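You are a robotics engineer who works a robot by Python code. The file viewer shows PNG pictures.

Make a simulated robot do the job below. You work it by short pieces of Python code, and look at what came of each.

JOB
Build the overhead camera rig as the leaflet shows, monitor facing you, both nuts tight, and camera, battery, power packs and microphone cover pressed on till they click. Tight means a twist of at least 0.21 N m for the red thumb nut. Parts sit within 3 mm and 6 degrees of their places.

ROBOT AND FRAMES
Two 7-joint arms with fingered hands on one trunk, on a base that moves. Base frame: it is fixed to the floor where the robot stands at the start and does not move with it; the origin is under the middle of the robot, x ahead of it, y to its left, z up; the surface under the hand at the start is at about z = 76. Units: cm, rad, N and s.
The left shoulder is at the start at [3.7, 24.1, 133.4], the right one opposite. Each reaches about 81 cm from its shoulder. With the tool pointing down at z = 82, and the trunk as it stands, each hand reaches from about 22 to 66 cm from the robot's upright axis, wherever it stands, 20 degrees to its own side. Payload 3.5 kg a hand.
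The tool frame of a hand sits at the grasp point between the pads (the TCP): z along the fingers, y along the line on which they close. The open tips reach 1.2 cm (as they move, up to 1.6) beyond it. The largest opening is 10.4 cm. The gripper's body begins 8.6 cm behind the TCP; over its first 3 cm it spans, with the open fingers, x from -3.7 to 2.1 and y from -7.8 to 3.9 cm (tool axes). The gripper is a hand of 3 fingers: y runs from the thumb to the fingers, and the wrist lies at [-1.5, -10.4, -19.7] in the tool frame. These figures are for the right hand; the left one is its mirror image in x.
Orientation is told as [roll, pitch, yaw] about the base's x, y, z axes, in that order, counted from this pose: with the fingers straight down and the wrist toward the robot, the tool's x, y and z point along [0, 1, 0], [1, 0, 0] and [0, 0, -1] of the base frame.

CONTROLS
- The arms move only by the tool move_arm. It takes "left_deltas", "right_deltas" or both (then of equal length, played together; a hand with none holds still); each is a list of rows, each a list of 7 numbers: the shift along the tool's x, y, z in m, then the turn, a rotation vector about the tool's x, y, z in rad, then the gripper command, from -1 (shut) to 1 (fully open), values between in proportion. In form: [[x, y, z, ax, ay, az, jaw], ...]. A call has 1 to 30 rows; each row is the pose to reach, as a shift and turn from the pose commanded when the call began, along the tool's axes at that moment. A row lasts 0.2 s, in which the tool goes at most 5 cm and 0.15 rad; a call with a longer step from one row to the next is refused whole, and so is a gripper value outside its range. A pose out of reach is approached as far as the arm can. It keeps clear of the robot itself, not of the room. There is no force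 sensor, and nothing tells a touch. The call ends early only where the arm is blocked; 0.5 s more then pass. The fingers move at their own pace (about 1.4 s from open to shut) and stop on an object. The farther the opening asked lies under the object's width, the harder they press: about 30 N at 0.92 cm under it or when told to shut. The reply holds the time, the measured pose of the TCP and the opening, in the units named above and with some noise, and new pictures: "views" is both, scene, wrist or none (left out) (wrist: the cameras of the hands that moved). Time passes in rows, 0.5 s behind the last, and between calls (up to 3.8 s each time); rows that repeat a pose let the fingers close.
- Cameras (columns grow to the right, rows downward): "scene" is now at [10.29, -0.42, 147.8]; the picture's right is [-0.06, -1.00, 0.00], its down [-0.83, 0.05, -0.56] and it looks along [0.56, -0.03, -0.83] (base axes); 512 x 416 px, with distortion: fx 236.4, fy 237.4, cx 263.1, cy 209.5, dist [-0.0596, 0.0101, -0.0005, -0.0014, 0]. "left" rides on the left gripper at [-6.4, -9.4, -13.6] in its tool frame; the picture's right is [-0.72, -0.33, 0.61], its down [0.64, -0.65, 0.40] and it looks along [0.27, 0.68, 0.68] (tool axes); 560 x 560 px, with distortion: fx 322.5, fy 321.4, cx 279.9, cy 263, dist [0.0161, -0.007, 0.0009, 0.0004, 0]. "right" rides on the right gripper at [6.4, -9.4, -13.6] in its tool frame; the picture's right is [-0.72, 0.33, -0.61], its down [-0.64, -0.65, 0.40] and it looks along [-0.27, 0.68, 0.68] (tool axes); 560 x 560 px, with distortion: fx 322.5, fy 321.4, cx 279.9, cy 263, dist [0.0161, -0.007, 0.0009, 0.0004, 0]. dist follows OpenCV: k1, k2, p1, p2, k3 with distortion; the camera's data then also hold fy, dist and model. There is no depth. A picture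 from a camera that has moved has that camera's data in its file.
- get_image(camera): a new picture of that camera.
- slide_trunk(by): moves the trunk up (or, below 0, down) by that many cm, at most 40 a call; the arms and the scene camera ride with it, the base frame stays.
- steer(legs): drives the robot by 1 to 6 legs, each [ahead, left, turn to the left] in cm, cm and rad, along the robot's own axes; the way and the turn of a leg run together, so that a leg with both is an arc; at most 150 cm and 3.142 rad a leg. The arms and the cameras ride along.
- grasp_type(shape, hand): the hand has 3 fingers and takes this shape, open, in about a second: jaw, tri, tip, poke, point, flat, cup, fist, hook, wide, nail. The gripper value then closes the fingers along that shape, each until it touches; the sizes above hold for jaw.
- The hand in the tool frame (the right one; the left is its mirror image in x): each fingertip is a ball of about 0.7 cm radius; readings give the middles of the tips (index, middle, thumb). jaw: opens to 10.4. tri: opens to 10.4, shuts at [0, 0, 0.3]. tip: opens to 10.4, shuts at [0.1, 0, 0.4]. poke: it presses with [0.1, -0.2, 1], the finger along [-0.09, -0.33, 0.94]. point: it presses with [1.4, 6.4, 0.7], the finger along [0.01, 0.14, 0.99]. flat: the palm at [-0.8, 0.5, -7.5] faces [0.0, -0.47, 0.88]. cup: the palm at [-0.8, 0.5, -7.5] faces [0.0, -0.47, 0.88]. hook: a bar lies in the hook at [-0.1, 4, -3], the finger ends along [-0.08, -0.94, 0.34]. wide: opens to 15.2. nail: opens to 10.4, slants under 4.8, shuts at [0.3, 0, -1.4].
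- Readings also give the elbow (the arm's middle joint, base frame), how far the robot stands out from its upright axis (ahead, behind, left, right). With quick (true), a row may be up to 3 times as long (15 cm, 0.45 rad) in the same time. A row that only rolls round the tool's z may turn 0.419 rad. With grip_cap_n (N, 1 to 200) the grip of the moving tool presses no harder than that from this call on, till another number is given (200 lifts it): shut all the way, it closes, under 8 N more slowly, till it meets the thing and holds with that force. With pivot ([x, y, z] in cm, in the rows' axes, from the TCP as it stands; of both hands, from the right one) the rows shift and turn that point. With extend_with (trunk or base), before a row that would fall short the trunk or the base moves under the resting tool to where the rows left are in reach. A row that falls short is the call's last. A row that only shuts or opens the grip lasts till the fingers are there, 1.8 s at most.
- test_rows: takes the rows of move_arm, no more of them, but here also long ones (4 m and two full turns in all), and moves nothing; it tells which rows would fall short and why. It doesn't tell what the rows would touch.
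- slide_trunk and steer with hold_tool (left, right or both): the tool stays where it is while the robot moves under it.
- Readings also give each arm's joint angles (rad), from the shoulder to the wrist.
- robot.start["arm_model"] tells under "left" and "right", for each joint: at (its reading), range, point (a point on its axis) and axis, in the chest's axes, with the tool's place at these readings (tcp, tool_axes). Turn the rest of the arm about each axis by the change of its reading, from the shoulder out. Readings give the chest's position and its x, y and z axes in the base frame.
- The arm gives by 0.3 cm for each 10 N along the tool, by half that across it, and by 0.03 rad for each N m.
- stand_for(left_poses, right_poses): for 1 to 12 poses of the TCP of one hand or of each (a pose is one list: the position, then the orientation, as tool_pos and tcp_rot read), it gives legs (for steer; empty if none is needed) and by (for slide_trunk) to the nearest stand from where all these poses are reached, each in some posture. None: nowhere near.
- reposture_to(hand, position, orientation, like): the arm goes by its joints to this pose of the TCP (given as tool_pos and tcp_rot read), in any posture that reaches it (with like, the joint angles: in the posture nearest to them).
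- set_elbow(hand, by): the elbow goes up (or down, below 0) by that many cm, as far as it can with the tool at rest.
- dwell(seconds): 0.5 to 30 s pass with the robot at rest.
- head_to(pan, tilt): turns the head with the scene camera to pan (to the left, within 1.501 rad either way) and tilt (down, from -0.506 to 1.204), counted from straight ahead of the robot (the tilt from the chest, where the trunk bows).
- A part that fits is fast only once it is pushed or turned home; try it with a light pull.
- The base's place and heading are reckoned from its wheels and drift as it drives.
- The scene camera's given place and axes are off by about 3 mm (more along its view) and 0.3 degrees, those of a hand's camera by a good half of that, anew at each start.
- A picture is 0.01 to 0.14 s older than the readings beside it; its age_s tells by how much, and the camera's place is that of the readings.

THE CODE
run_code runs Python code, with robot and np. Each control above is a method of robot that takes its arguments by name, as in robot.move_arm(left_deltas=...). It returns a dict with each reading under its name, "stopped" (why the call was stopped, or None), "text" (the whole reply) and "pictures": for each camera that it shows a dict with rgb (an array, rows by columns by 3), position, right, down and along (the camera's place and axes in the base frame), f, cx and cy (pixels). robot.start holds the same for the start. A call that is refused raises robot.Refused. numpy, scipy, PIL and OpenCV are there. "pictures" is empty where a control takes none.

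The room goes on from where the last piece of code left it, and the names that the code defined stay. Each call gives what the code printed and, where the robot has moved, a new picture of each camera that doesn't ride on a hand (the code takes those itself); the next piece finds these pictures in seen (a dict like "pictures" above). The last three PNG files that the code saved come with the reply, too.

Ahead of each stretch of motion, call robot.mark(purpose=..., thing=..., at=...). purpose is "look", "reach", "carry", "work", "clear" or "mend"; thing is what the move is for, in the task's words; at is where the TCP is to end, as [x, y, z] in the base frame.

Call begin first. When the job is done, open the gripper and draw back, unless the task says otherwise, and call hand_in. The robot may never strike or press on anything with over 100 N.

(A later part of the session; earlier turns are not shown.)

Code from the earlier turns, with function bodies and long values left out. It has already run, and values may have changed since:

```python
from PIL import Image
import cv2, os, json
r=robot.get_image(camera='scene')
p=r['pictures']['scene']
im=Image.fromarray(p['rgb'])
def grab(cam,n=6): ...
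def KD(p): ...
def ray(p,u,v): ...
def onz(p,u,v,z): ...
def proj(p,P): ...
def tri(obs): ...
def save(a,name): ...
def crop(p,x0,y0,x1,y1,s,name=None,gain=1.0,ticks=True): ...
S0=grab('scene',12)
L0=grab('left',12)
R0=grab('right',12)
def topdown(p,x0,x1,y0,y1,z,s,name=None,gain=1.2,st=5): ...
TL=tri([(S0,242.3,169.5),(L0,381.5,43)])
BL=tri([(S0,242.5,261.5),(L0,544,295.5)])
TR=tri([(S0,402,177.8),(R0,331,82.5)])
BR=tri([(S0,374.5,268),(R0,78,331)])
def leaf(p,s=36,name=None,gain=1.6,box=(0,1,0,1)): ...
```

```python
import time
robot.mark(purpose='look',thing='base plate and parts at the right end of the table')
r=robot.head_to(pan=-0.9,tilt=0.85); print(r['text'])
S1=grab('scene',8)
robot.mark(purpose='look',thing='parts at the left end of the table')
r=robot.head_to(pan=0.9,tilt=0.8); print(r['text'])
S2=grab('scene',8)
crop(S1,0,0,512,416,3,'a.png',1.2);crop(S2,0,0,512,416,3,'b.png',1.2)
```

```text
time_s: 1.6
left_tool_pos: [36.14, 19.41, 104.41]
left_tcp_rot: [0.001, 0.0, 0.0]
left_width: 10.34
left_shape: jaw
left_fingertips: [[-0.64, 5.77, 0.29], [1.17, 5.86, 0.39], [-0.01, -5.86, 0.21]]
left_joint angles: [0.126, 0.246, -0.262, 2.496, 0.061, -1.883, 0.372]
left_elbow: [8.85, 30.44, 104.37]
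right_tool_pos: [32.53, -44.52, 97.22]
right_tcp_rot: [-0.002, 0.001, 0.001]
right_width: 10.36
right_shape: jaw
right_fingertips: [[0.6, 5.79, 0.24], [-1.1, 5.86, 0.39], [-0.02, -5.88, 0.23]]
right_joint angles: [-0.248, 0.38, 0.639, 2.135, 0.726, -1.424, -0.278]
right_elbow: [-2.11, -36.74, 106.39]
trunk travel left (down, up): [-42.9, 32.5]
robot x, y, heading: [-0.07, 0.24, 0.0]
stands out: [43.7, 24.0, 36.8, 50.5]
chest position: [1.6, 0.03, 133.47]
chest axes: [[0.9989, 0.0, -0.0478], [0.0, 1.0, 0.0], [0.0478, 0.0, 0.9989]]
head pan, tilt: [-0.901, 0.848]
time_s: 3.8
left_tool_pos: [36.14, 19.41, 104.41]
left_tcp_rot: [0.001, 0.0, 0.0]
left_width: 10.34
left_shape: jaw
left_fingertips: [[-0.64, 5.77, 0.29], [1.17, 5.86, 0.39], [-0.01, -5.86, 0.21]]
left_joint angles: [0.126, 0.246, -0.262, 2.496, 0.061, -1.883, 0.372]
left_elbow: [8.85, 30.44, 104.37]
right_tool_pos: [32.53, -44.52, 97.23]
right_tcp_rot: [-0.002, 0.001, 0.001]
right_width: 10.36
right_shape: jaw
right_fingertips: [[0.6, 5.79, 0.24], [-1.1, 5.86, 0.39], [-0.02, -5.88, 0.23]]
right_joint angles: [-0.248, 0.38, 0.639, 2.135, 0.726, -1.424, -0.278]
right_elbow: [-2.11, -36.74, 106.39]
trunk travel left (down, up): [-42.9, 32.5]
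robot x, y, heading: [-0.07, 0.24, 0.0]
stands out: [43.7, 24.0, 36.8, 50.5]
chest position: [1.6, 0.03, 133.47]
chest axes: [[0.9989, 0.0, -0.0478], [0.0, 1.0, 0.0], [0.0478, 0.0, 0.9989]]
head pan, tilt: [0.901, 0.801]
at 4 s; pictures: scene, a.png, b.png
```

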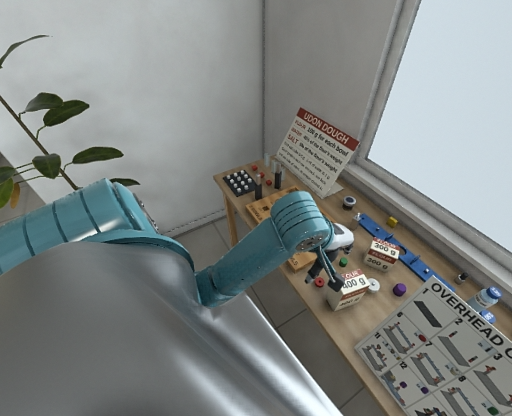

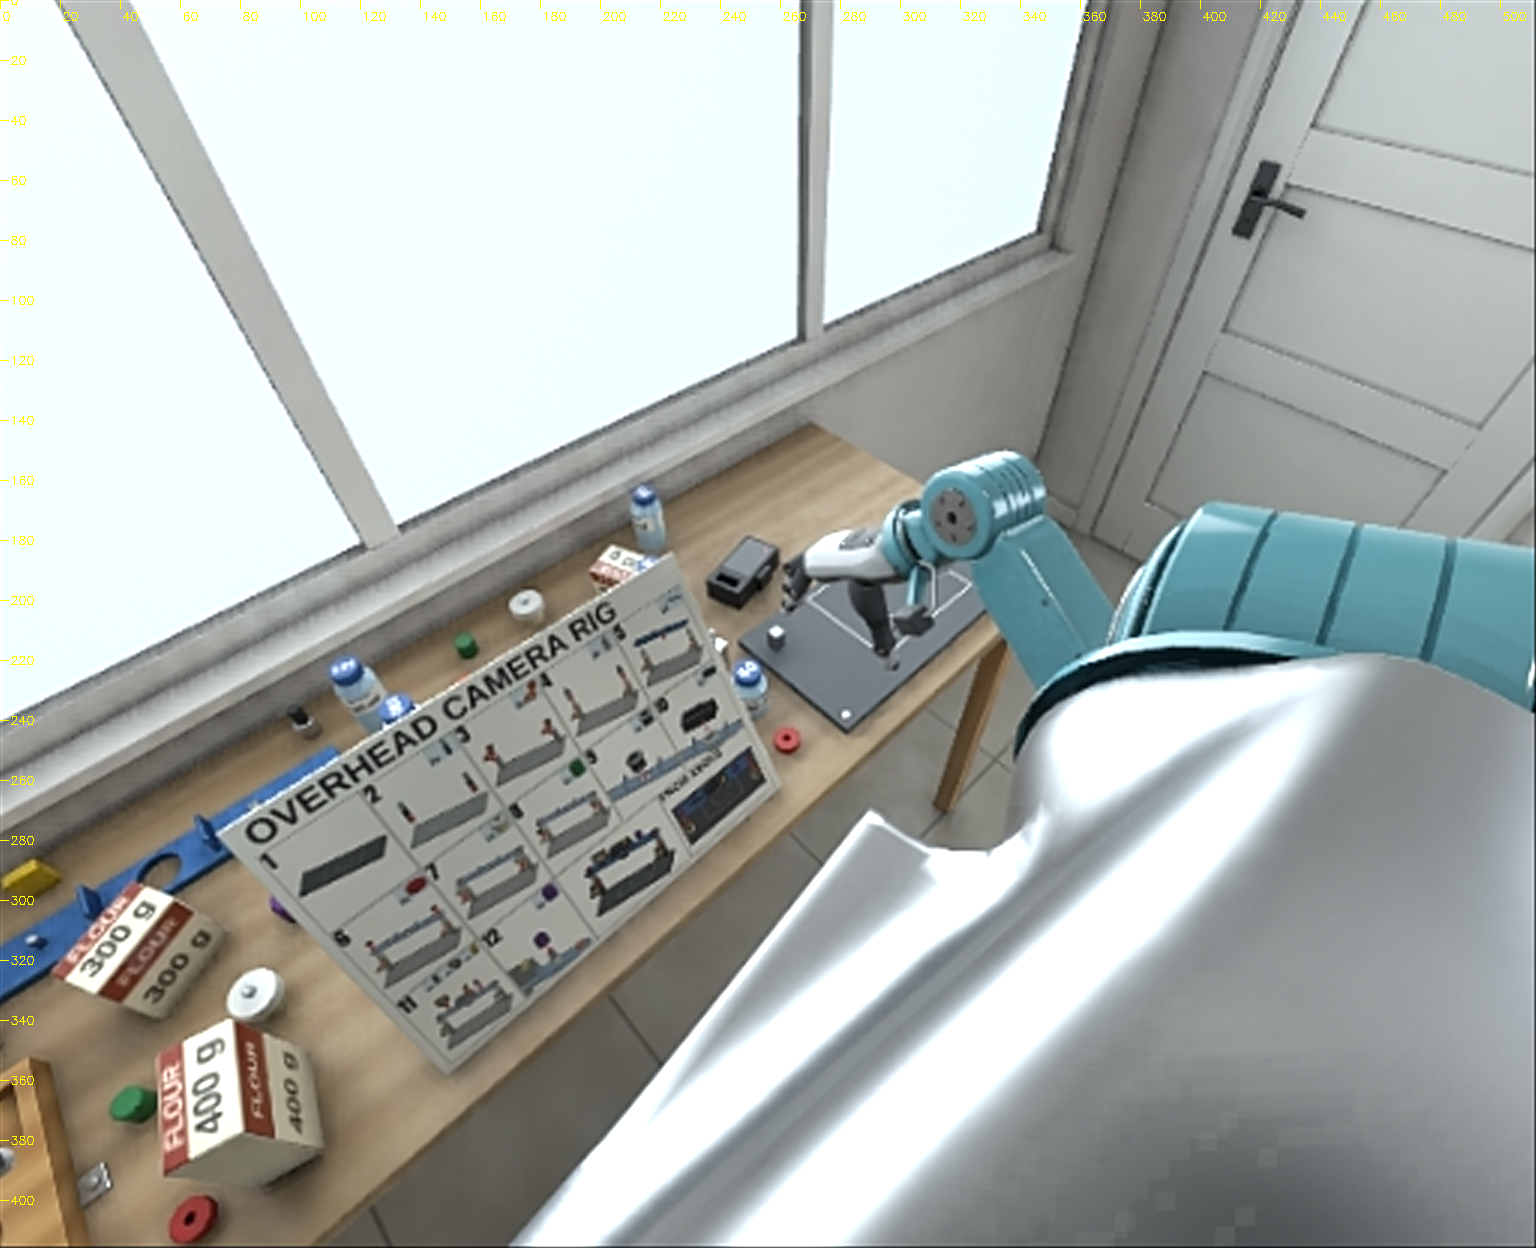

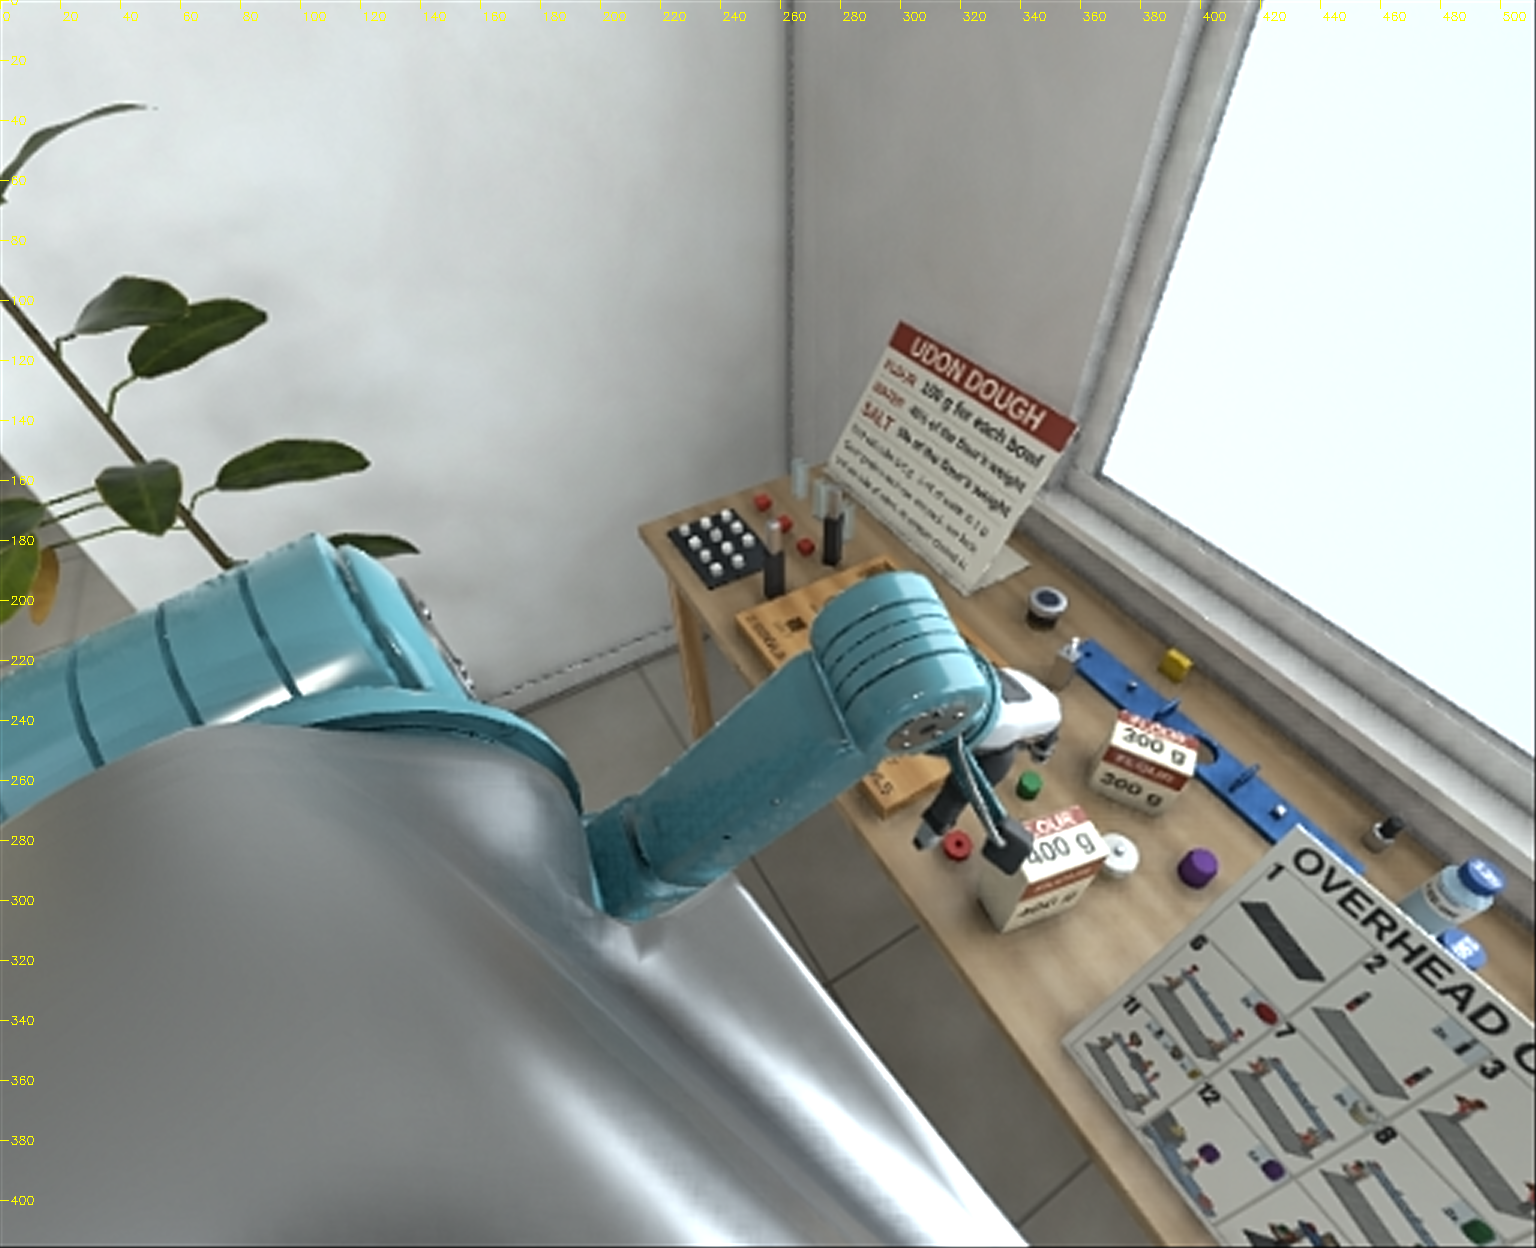

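```python
crop(S2,205,140,335,230,11,'a.png',1.3)
crop(L0,60,340,200,470,9,'b.png',2.5)
crop(L0,240,60,470,380,4.5,'c.png',2.0)
print(tri([(S2,258,175),(S0,34.5,205.8)]))
print(tri([(S2,277.5,163),(S0,48.5,176.5)]))
for n,u,v,z in [('wallcorner floor',225,208,0),('wall floor',165,232,0),('tableFL',213,176,76),('plant',78,188,80)]:
    print(n,onz(S2,u,v,z))
for n,u,v,z in [('table BR',270.5,140.7,76),('leg',314,269,0),('corner',350,171,0)]:
    print(n,onz(S1,u,v,z))
```

```text
(array([52.35610916, 65.1783719 , 92.6528711 ]), [array([ 0.1, -0.2]), array([0. , 0.3])])
(array([68.17818967, 71.47604483, 88.12898885]), [array([ 0.3, -0.4]), array([0.1, 0.6])])
wallcorner floor [ 72.7960485  142.20581057   0.        ]
wall floor [ 19.90663939 149.35629896   0.        ]
tableFL [47.08923191 95.85933536 76.        ]
plant [ -8.72744701 122.945672    80.        ]
table BR [ 76.18407442 -98.59116457  76.        ]
leg [ 28.04519619 -87.94544046   0.        ]
corner [  53.53313018 -202.00133644    0.        ]
at 4 s; pictures: a.png, b.png, c.png
```

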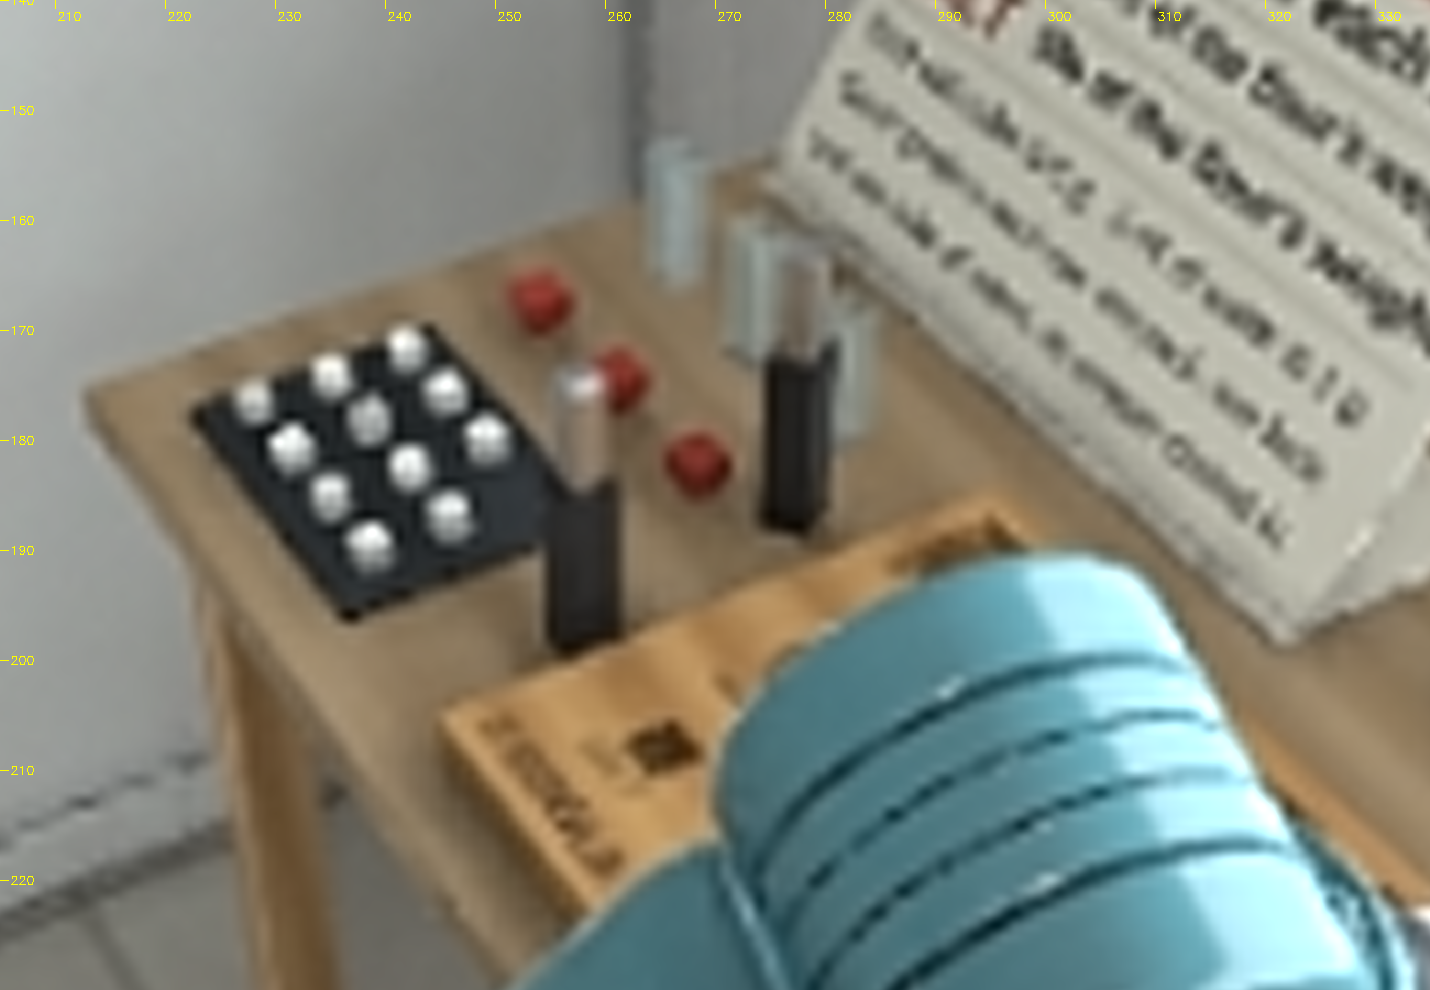

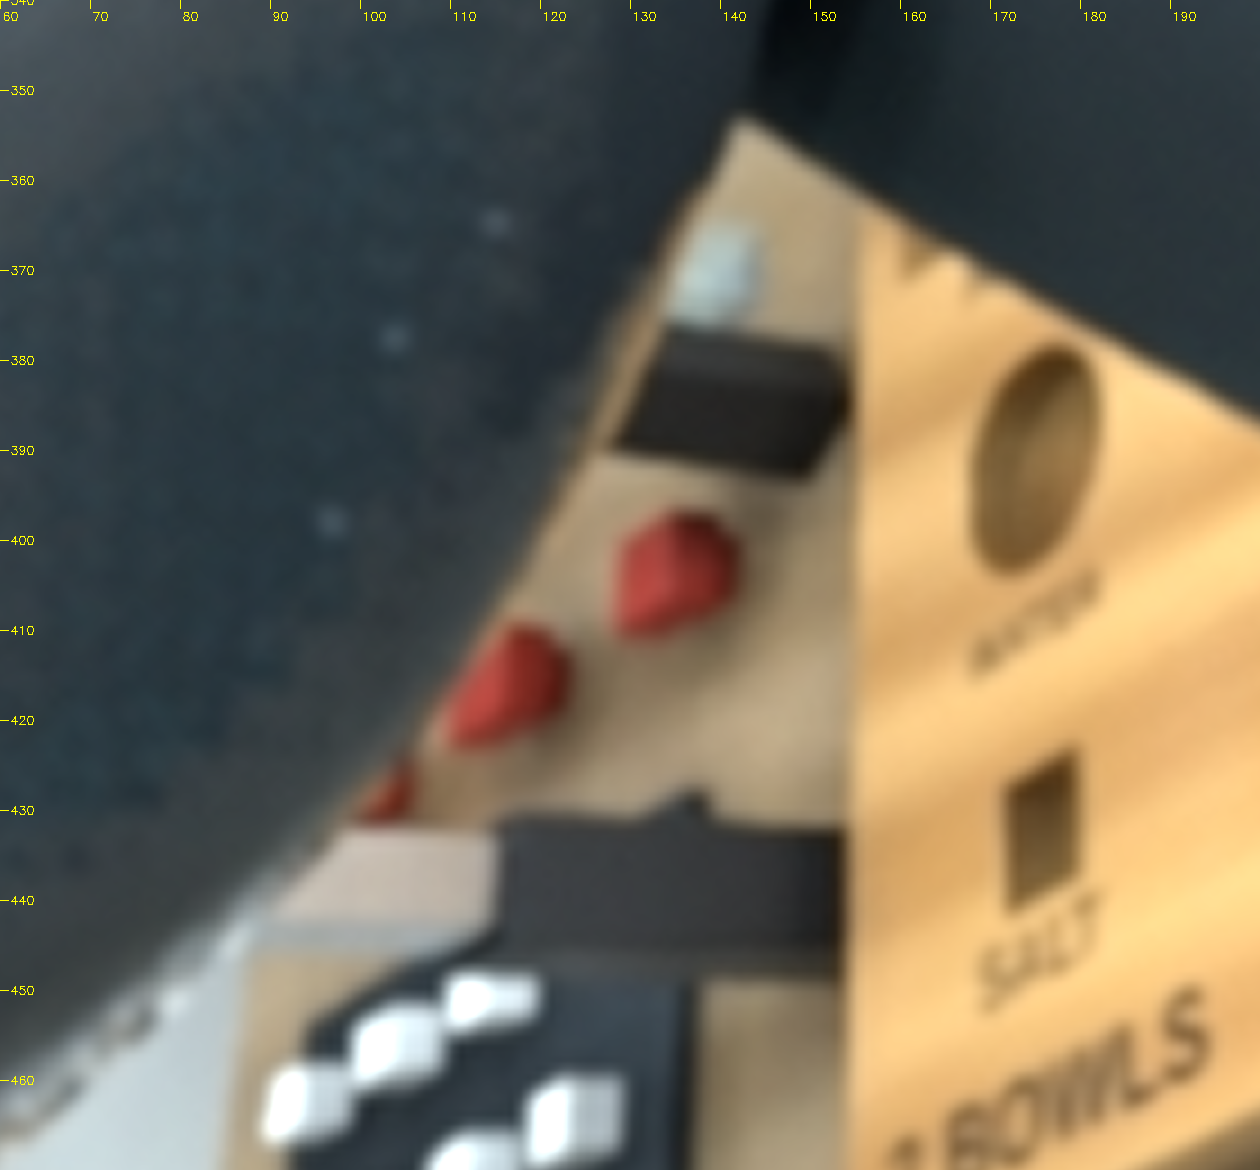

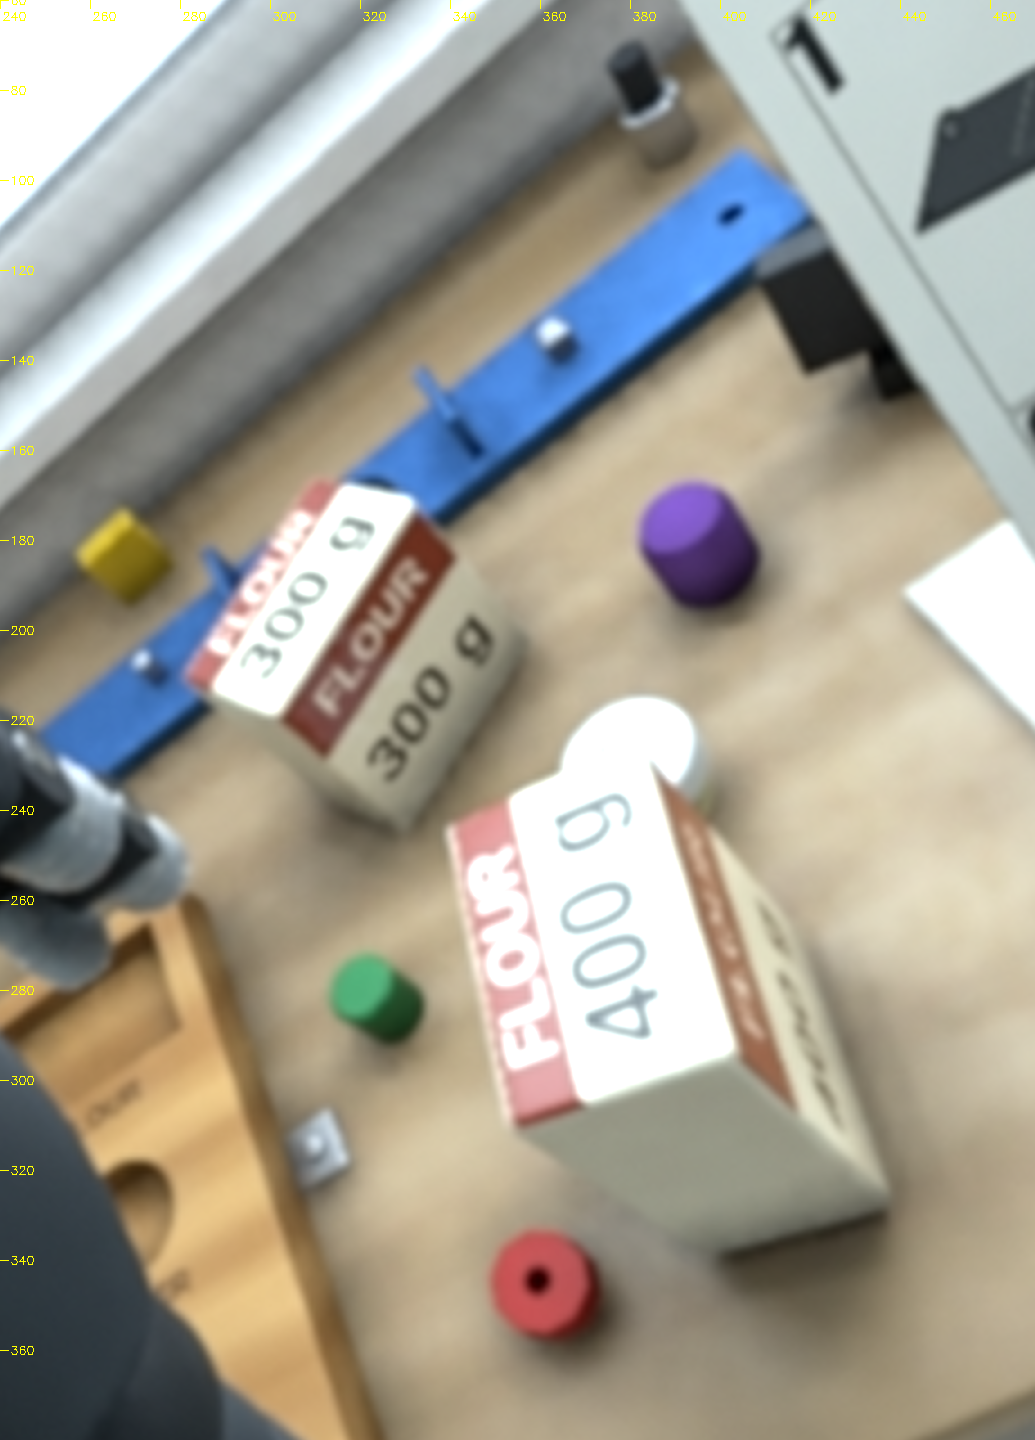

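```python
from scipy.spatial.transform import Rotation as Ro, Slerp
from scipy.optimize import least_squares
R0T=np.array([[0,1,0],[1,0,0],[0,0,-1.]]).T
def rpy2R(rpy): return Ro.from_euler('xyz',rpy).as_matrix()@R0T
def R2rpy(R): return Ro.from_matrix(R@R0T.T).as_euler('xyz')
def Rz(a): return Ro.from_rotvec([0,0,a]).as_matrix()
def rv(v): return Ro.from_rotvec(v).as_matrix()
D2R=np.pi/180
AM=robot.start['arm_model']
class St: pass
ST=St(); ST.r=r; ST.log=[]
def upd(r):
    if 'time_s' in r: ST.r=r; ST.log.append({k:v for k,v in r.items() if k not in('pictures','text')})
    if r.get('stopped'): print('STOPPED:',r['stopped'])
    return r
def pose(h,r=None):
    r=r or ST.r
    return np.array(r[h+'_tool_pos'],float),rpy2R(r[h+'_tcp_rot'])
def chest(r=None):
    r=r or ST.r
    return np.array(r['chest position'],float),np.array(r['chest axes'],float).T
def fk(h,q,ch=None):
    m=AM[h]; R=np.eye(3); t=np.zeros(3); pts=[];axs=[]
    for i in range(7):
        a=np.array(m['axis'][i]); a=a/np.linalg.norm(a); p=np.array(m['point'][i])
        pts.append(R@p+t); axs.append(R@a)
        Ri=rv(a*(q[i]-m['at'][i])); t=R@(p-Ri@p)+t; R=R@Ri
    P=R@np.array(m['tcp'])+t; RT=R@np.array(m['tool_axes']).T
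    cp,cR=ch or chest()
    return cR@P+cp,cR@RT,np.array(pts)@cR.T+cp,np.array(axs)@cR.T
def ik(h,P,R,q0,ch=None,w=0.3):
    lo,hi=np.array(AM[h]['range']).T
    q0=np.clip(np.array(q0,float),lo+1e-3,hi-1e-3)
    def f(q):
        p,Rr,_,_=fk(h,q,ch)
        return np.r_[p-P,30*Ro.from_matrix(Rr@R.T).as_rotvec(),w*(q-q0)]
    s=least_squares(f,q0,bounds=(lo,hi))
    return s.x,np.linalg.norm(s.fun[:6])
for h in ['left','right']:
    p,R,pts,ax=fk(h,r[h+'_joint angles']); print(h,p,R2rpy(R),pts[3],pts[5],pose(h)[0])
np.set_printoptions(precision=3,suppress=True,linewidth=170)
for P in [[88,23,79],[83,41,80],[85,-7,80],[68,71,88]]:
  for pit in [0,-0.4]:
    o=robot.stand_for(left_poses=[P+[0,pit,-0.13]]); print(P,pit,o['text'])
```

```text
left [ 36.03194078  19.42233175 104.61585843] [ 0.00016385 -0.00211439  0.00055198] [  8.66660169  30.70400408 104.24858467] [ 25.54772781  20.92525896 124.31515623] [ 36.14  19.41 104.41]
right [ 32.49511862 -44.57886864  97.29559119] [-0.00196825  0.0001565   0.00117851] [ -2.17626677 -36.8011268  106.51433113] [ 22.06021382 -46.06235308 117.02252472] [ 32.53 -44.52  97.23]
[88, 23, 79] 0 legs: [[15.0, 0.0, 0.0], [0.0, 0.0, -0.262]]
by: -30.0
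[88, 23, 79] -0.4 legs: [[15.0, 0.0, 0.0]]
by: -30.0
[83, 41, 80] 0 legs: [[15.0, 7.5, 0.0]]
by: -30.0
[83, 41, 80] -0.4 legs: [[15.0, 0.0, 0.0]]
by: -30.0
[85, -7, 80] 0 legs: [[22.5, -22.5, 0.0]]
by: -20.0
[85, -7, 80] -0.4 legs: [[22.5, -7.5, 0.0]]
by: -20.0
[68, 71, 88] 0 legs: [[15.0, 15.0, 0.0]]
by: -30.0
[68, 71, 88] -0.4 legs: [[15.0, 15.0, 0.0]]
by: -20.0
at 4 s; pictures: scene
```

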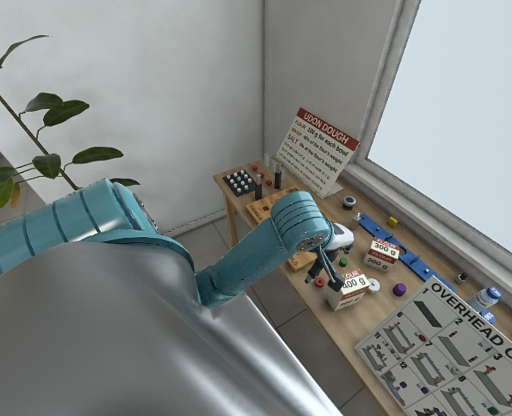

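```python
crop(S0,380,190,512,295,11,'a.png',1.3)
crop(R0,140,260,470,560,4.5,'b.png',1.2)
for n,p,u,v in [('edgeL',S0,20,255),('edgeM',S0,180,268.5),('edgeM2',S0,300,277.5),('edgeR',S0,500,287.5)]: print(n,onz(p,u,v,76))
print('pegL',tri([(S0,409.2,224.5),(R0,271.5,312),(S1,259,210.8)]))
print('pegR',onz(R0,443,487,80.5))
print('plateFL',tri([(S0,407.7,270.8),(R0,161,409),(S1,282.7,243)]))
print('plateBL',tri([(S0,394,217.8),(R0,257,283.5)]))
```

```text
edgeL [44.573 80.322 76.   ]
edgeM [37.519 24.271 76.   ]
edgeM2 [ 32.52  -13.149  76.   ]
edgeR [ 24.359 -76.322  76.   ]
pegL (array([ 46.527, -52.111,  80.035]), [array([-0.2,  0.1]), array([ 0.5, -0.3]), array([ 0.1, -0. ])])
pegR [ 41.561 -87.638  80.5  ]
plateFL (array([ 31.472, -46.882,  77.867]), [array([0.5, 0.3]), array([ 1.3, -2.4]), array([0.1, 0.4])])
plateBL (array([ 50.954, -49.636,  77.256]), [array([-0.2,  0.4]), array([ 1.1, -0.5])])
at 4 s; pictures: a.png, b.png
```

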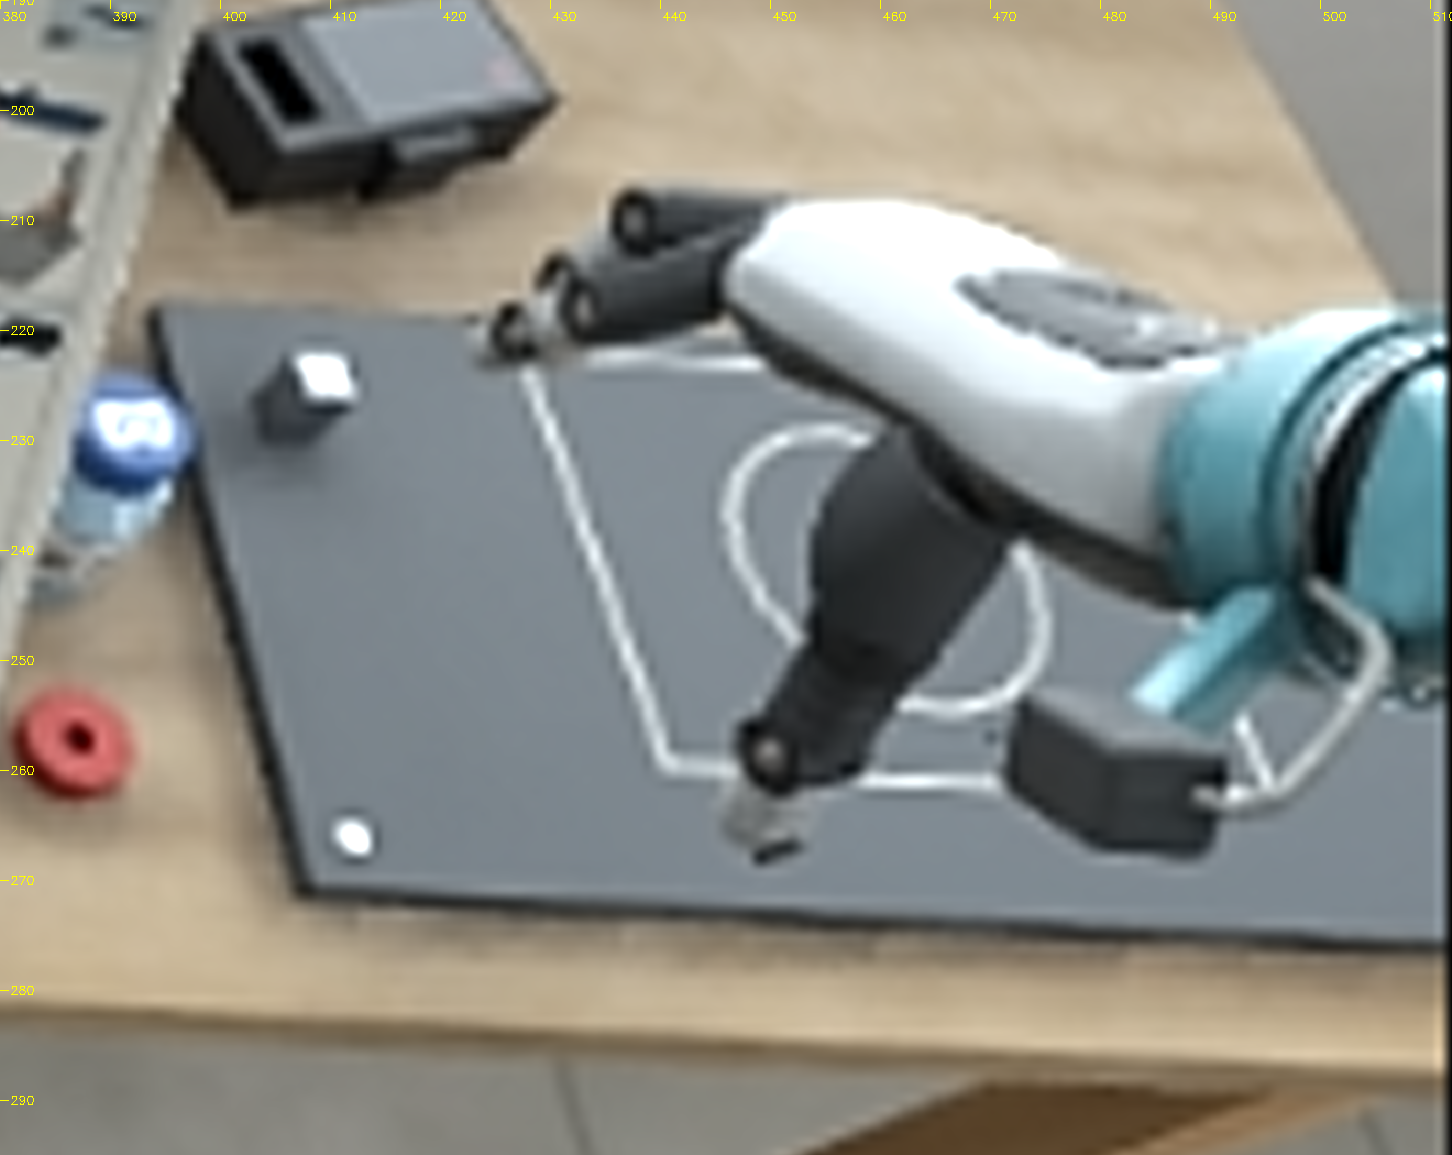

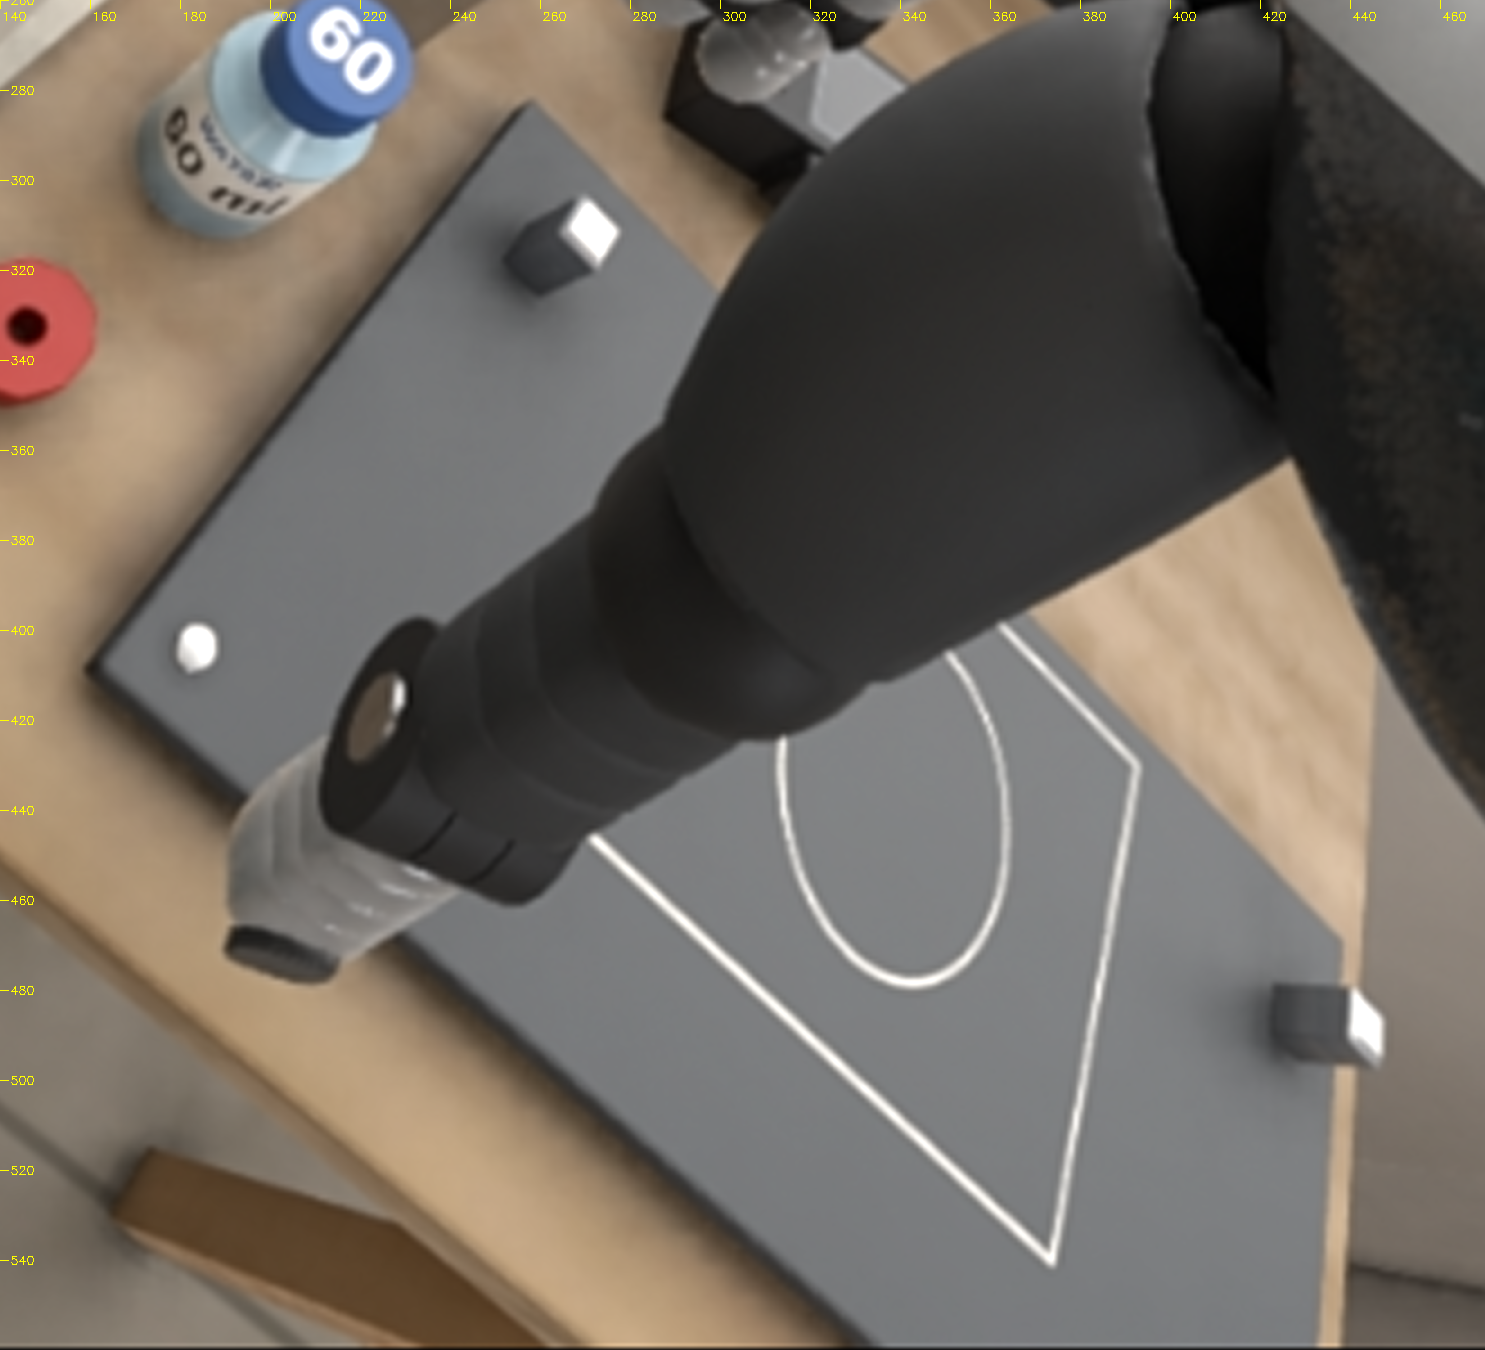

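```python
TH=-0.128
RT=Rz(TH)
def T2B(p): return RT@np.array(p,float)
def B2T(p): return RT.T@np.array(p,float)
def base(): return np.array(ST.r['robot x, y, heading'],float)
def leg_to(u,v,hd=0.0,frm=None):
    b=base() if frm is None else frm
    t=T2B([u,v,0])[:2]; dth=TH+hd-b[2]
    d=Rz(-b[2])[:2,:2]@(t-b[:2])
    if abs(dth)>1e-4:
        V=np.array([[np.sin(dth),-(1-np.cos(dth))],[1-np.cos(dth),np.sin(dth)]])/dth
        d=np.linalg.solve(V,d)
    else: dth=0.
    return [float(d[0]),float(d[1]),float(dth)],np.array([t[0],t[1],TH+hd])
def show(r=None):
    r=r or ST.r
    b=r['robot x, y, heading']
    print('t',r['time_s'],'baseT',B2T([b[0],b[1],0])[:2],round(b[2]-TH,4),'chest',B2T(r['chest position']),'out',r['stands out'])
    for h in ['left','right']:
        P,R=pose(h,r); print(' ',h,'T',B2T(P),'rpyT(deg)',R2rpy(RT.T@R)/D2R,'w',r[h+'_width'],'elb',B2T(r[h+'_elbow']),'q',r[h+'_joint angles'])
def drive(*pts):
    legs=[];frm=None
    for p in pts:
        l,frm=leg_to(*p,frm=frm); legs.append(l)
    r=upd(robot.steer(legs=legs)); show(); return r
def grabT(cam,n=6):
    q=grab(cam,n)
    for k in ['position','right','down','along']: q[k]=B2T(q[k])
    q['r']={k:v for k,v in ST.r.items() if k not in('pictures','text')}; q['cam']=cam
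    return q
def toT(q,cam,r):
    q=dict(q)
    for k in ['position','right','down','along']: q[k]=B2T(q[k])
    q['r']=r;q['cam']=cam
    return q
rs={k:v for k,v in robot.start.items() if k not in('pictures','text')}
PS={'S0':toT(S0,'scene',rs),'S1':toT(S1,'scene',rs),'S2':toT(S2,'scene',rs),'L0':toT(L0,'left',rs),'R0':toT(R0,'right',rs)}
robot.mark(purpose='reach',thing='lower posts (driving to them, reading the leaflet on the way)')
drive((0,24,0))
PS['S3']=grabT('scene');PS['R1']=grabT('right',10);PS['L1']=grabT('left')
crop(PS['R1'],0,0,560,560,2,'a.png',1.3);crop(PS['L1'],0,0,560,560,2,'b.png',1.6);crop(PS['S3'],0,0,512,416,3,'c.png',1.2)
```

```text
t 6.0 baseT [ 0.175 23.555] -0.005 chest [  2.137  23.737 133.46 ] out [43.7, 24.0, 36.8, 50.5]
  left T [ 36.382  42.814 104.51 ] rpyT(deg) [-0.115  0.115 -0.286] w 10.34 elb [  9.137  54.432 104.18 ] q [0.126, 0.246, -0.262, 2.496, 0.061, -1.883, 0.372]
  right T [ 32.726 -20.984  97.18 ] rpyT(deg) [ 0.     0.    -0.229] w 10.36 elb [ -1.922 -13.345 106.67 ] q [-0.248, 0.379, 0.639, 2.135, 0.726, -1.424, -0.278]
at 6 s; pictures: scene, a.png, b.png, c.png
```

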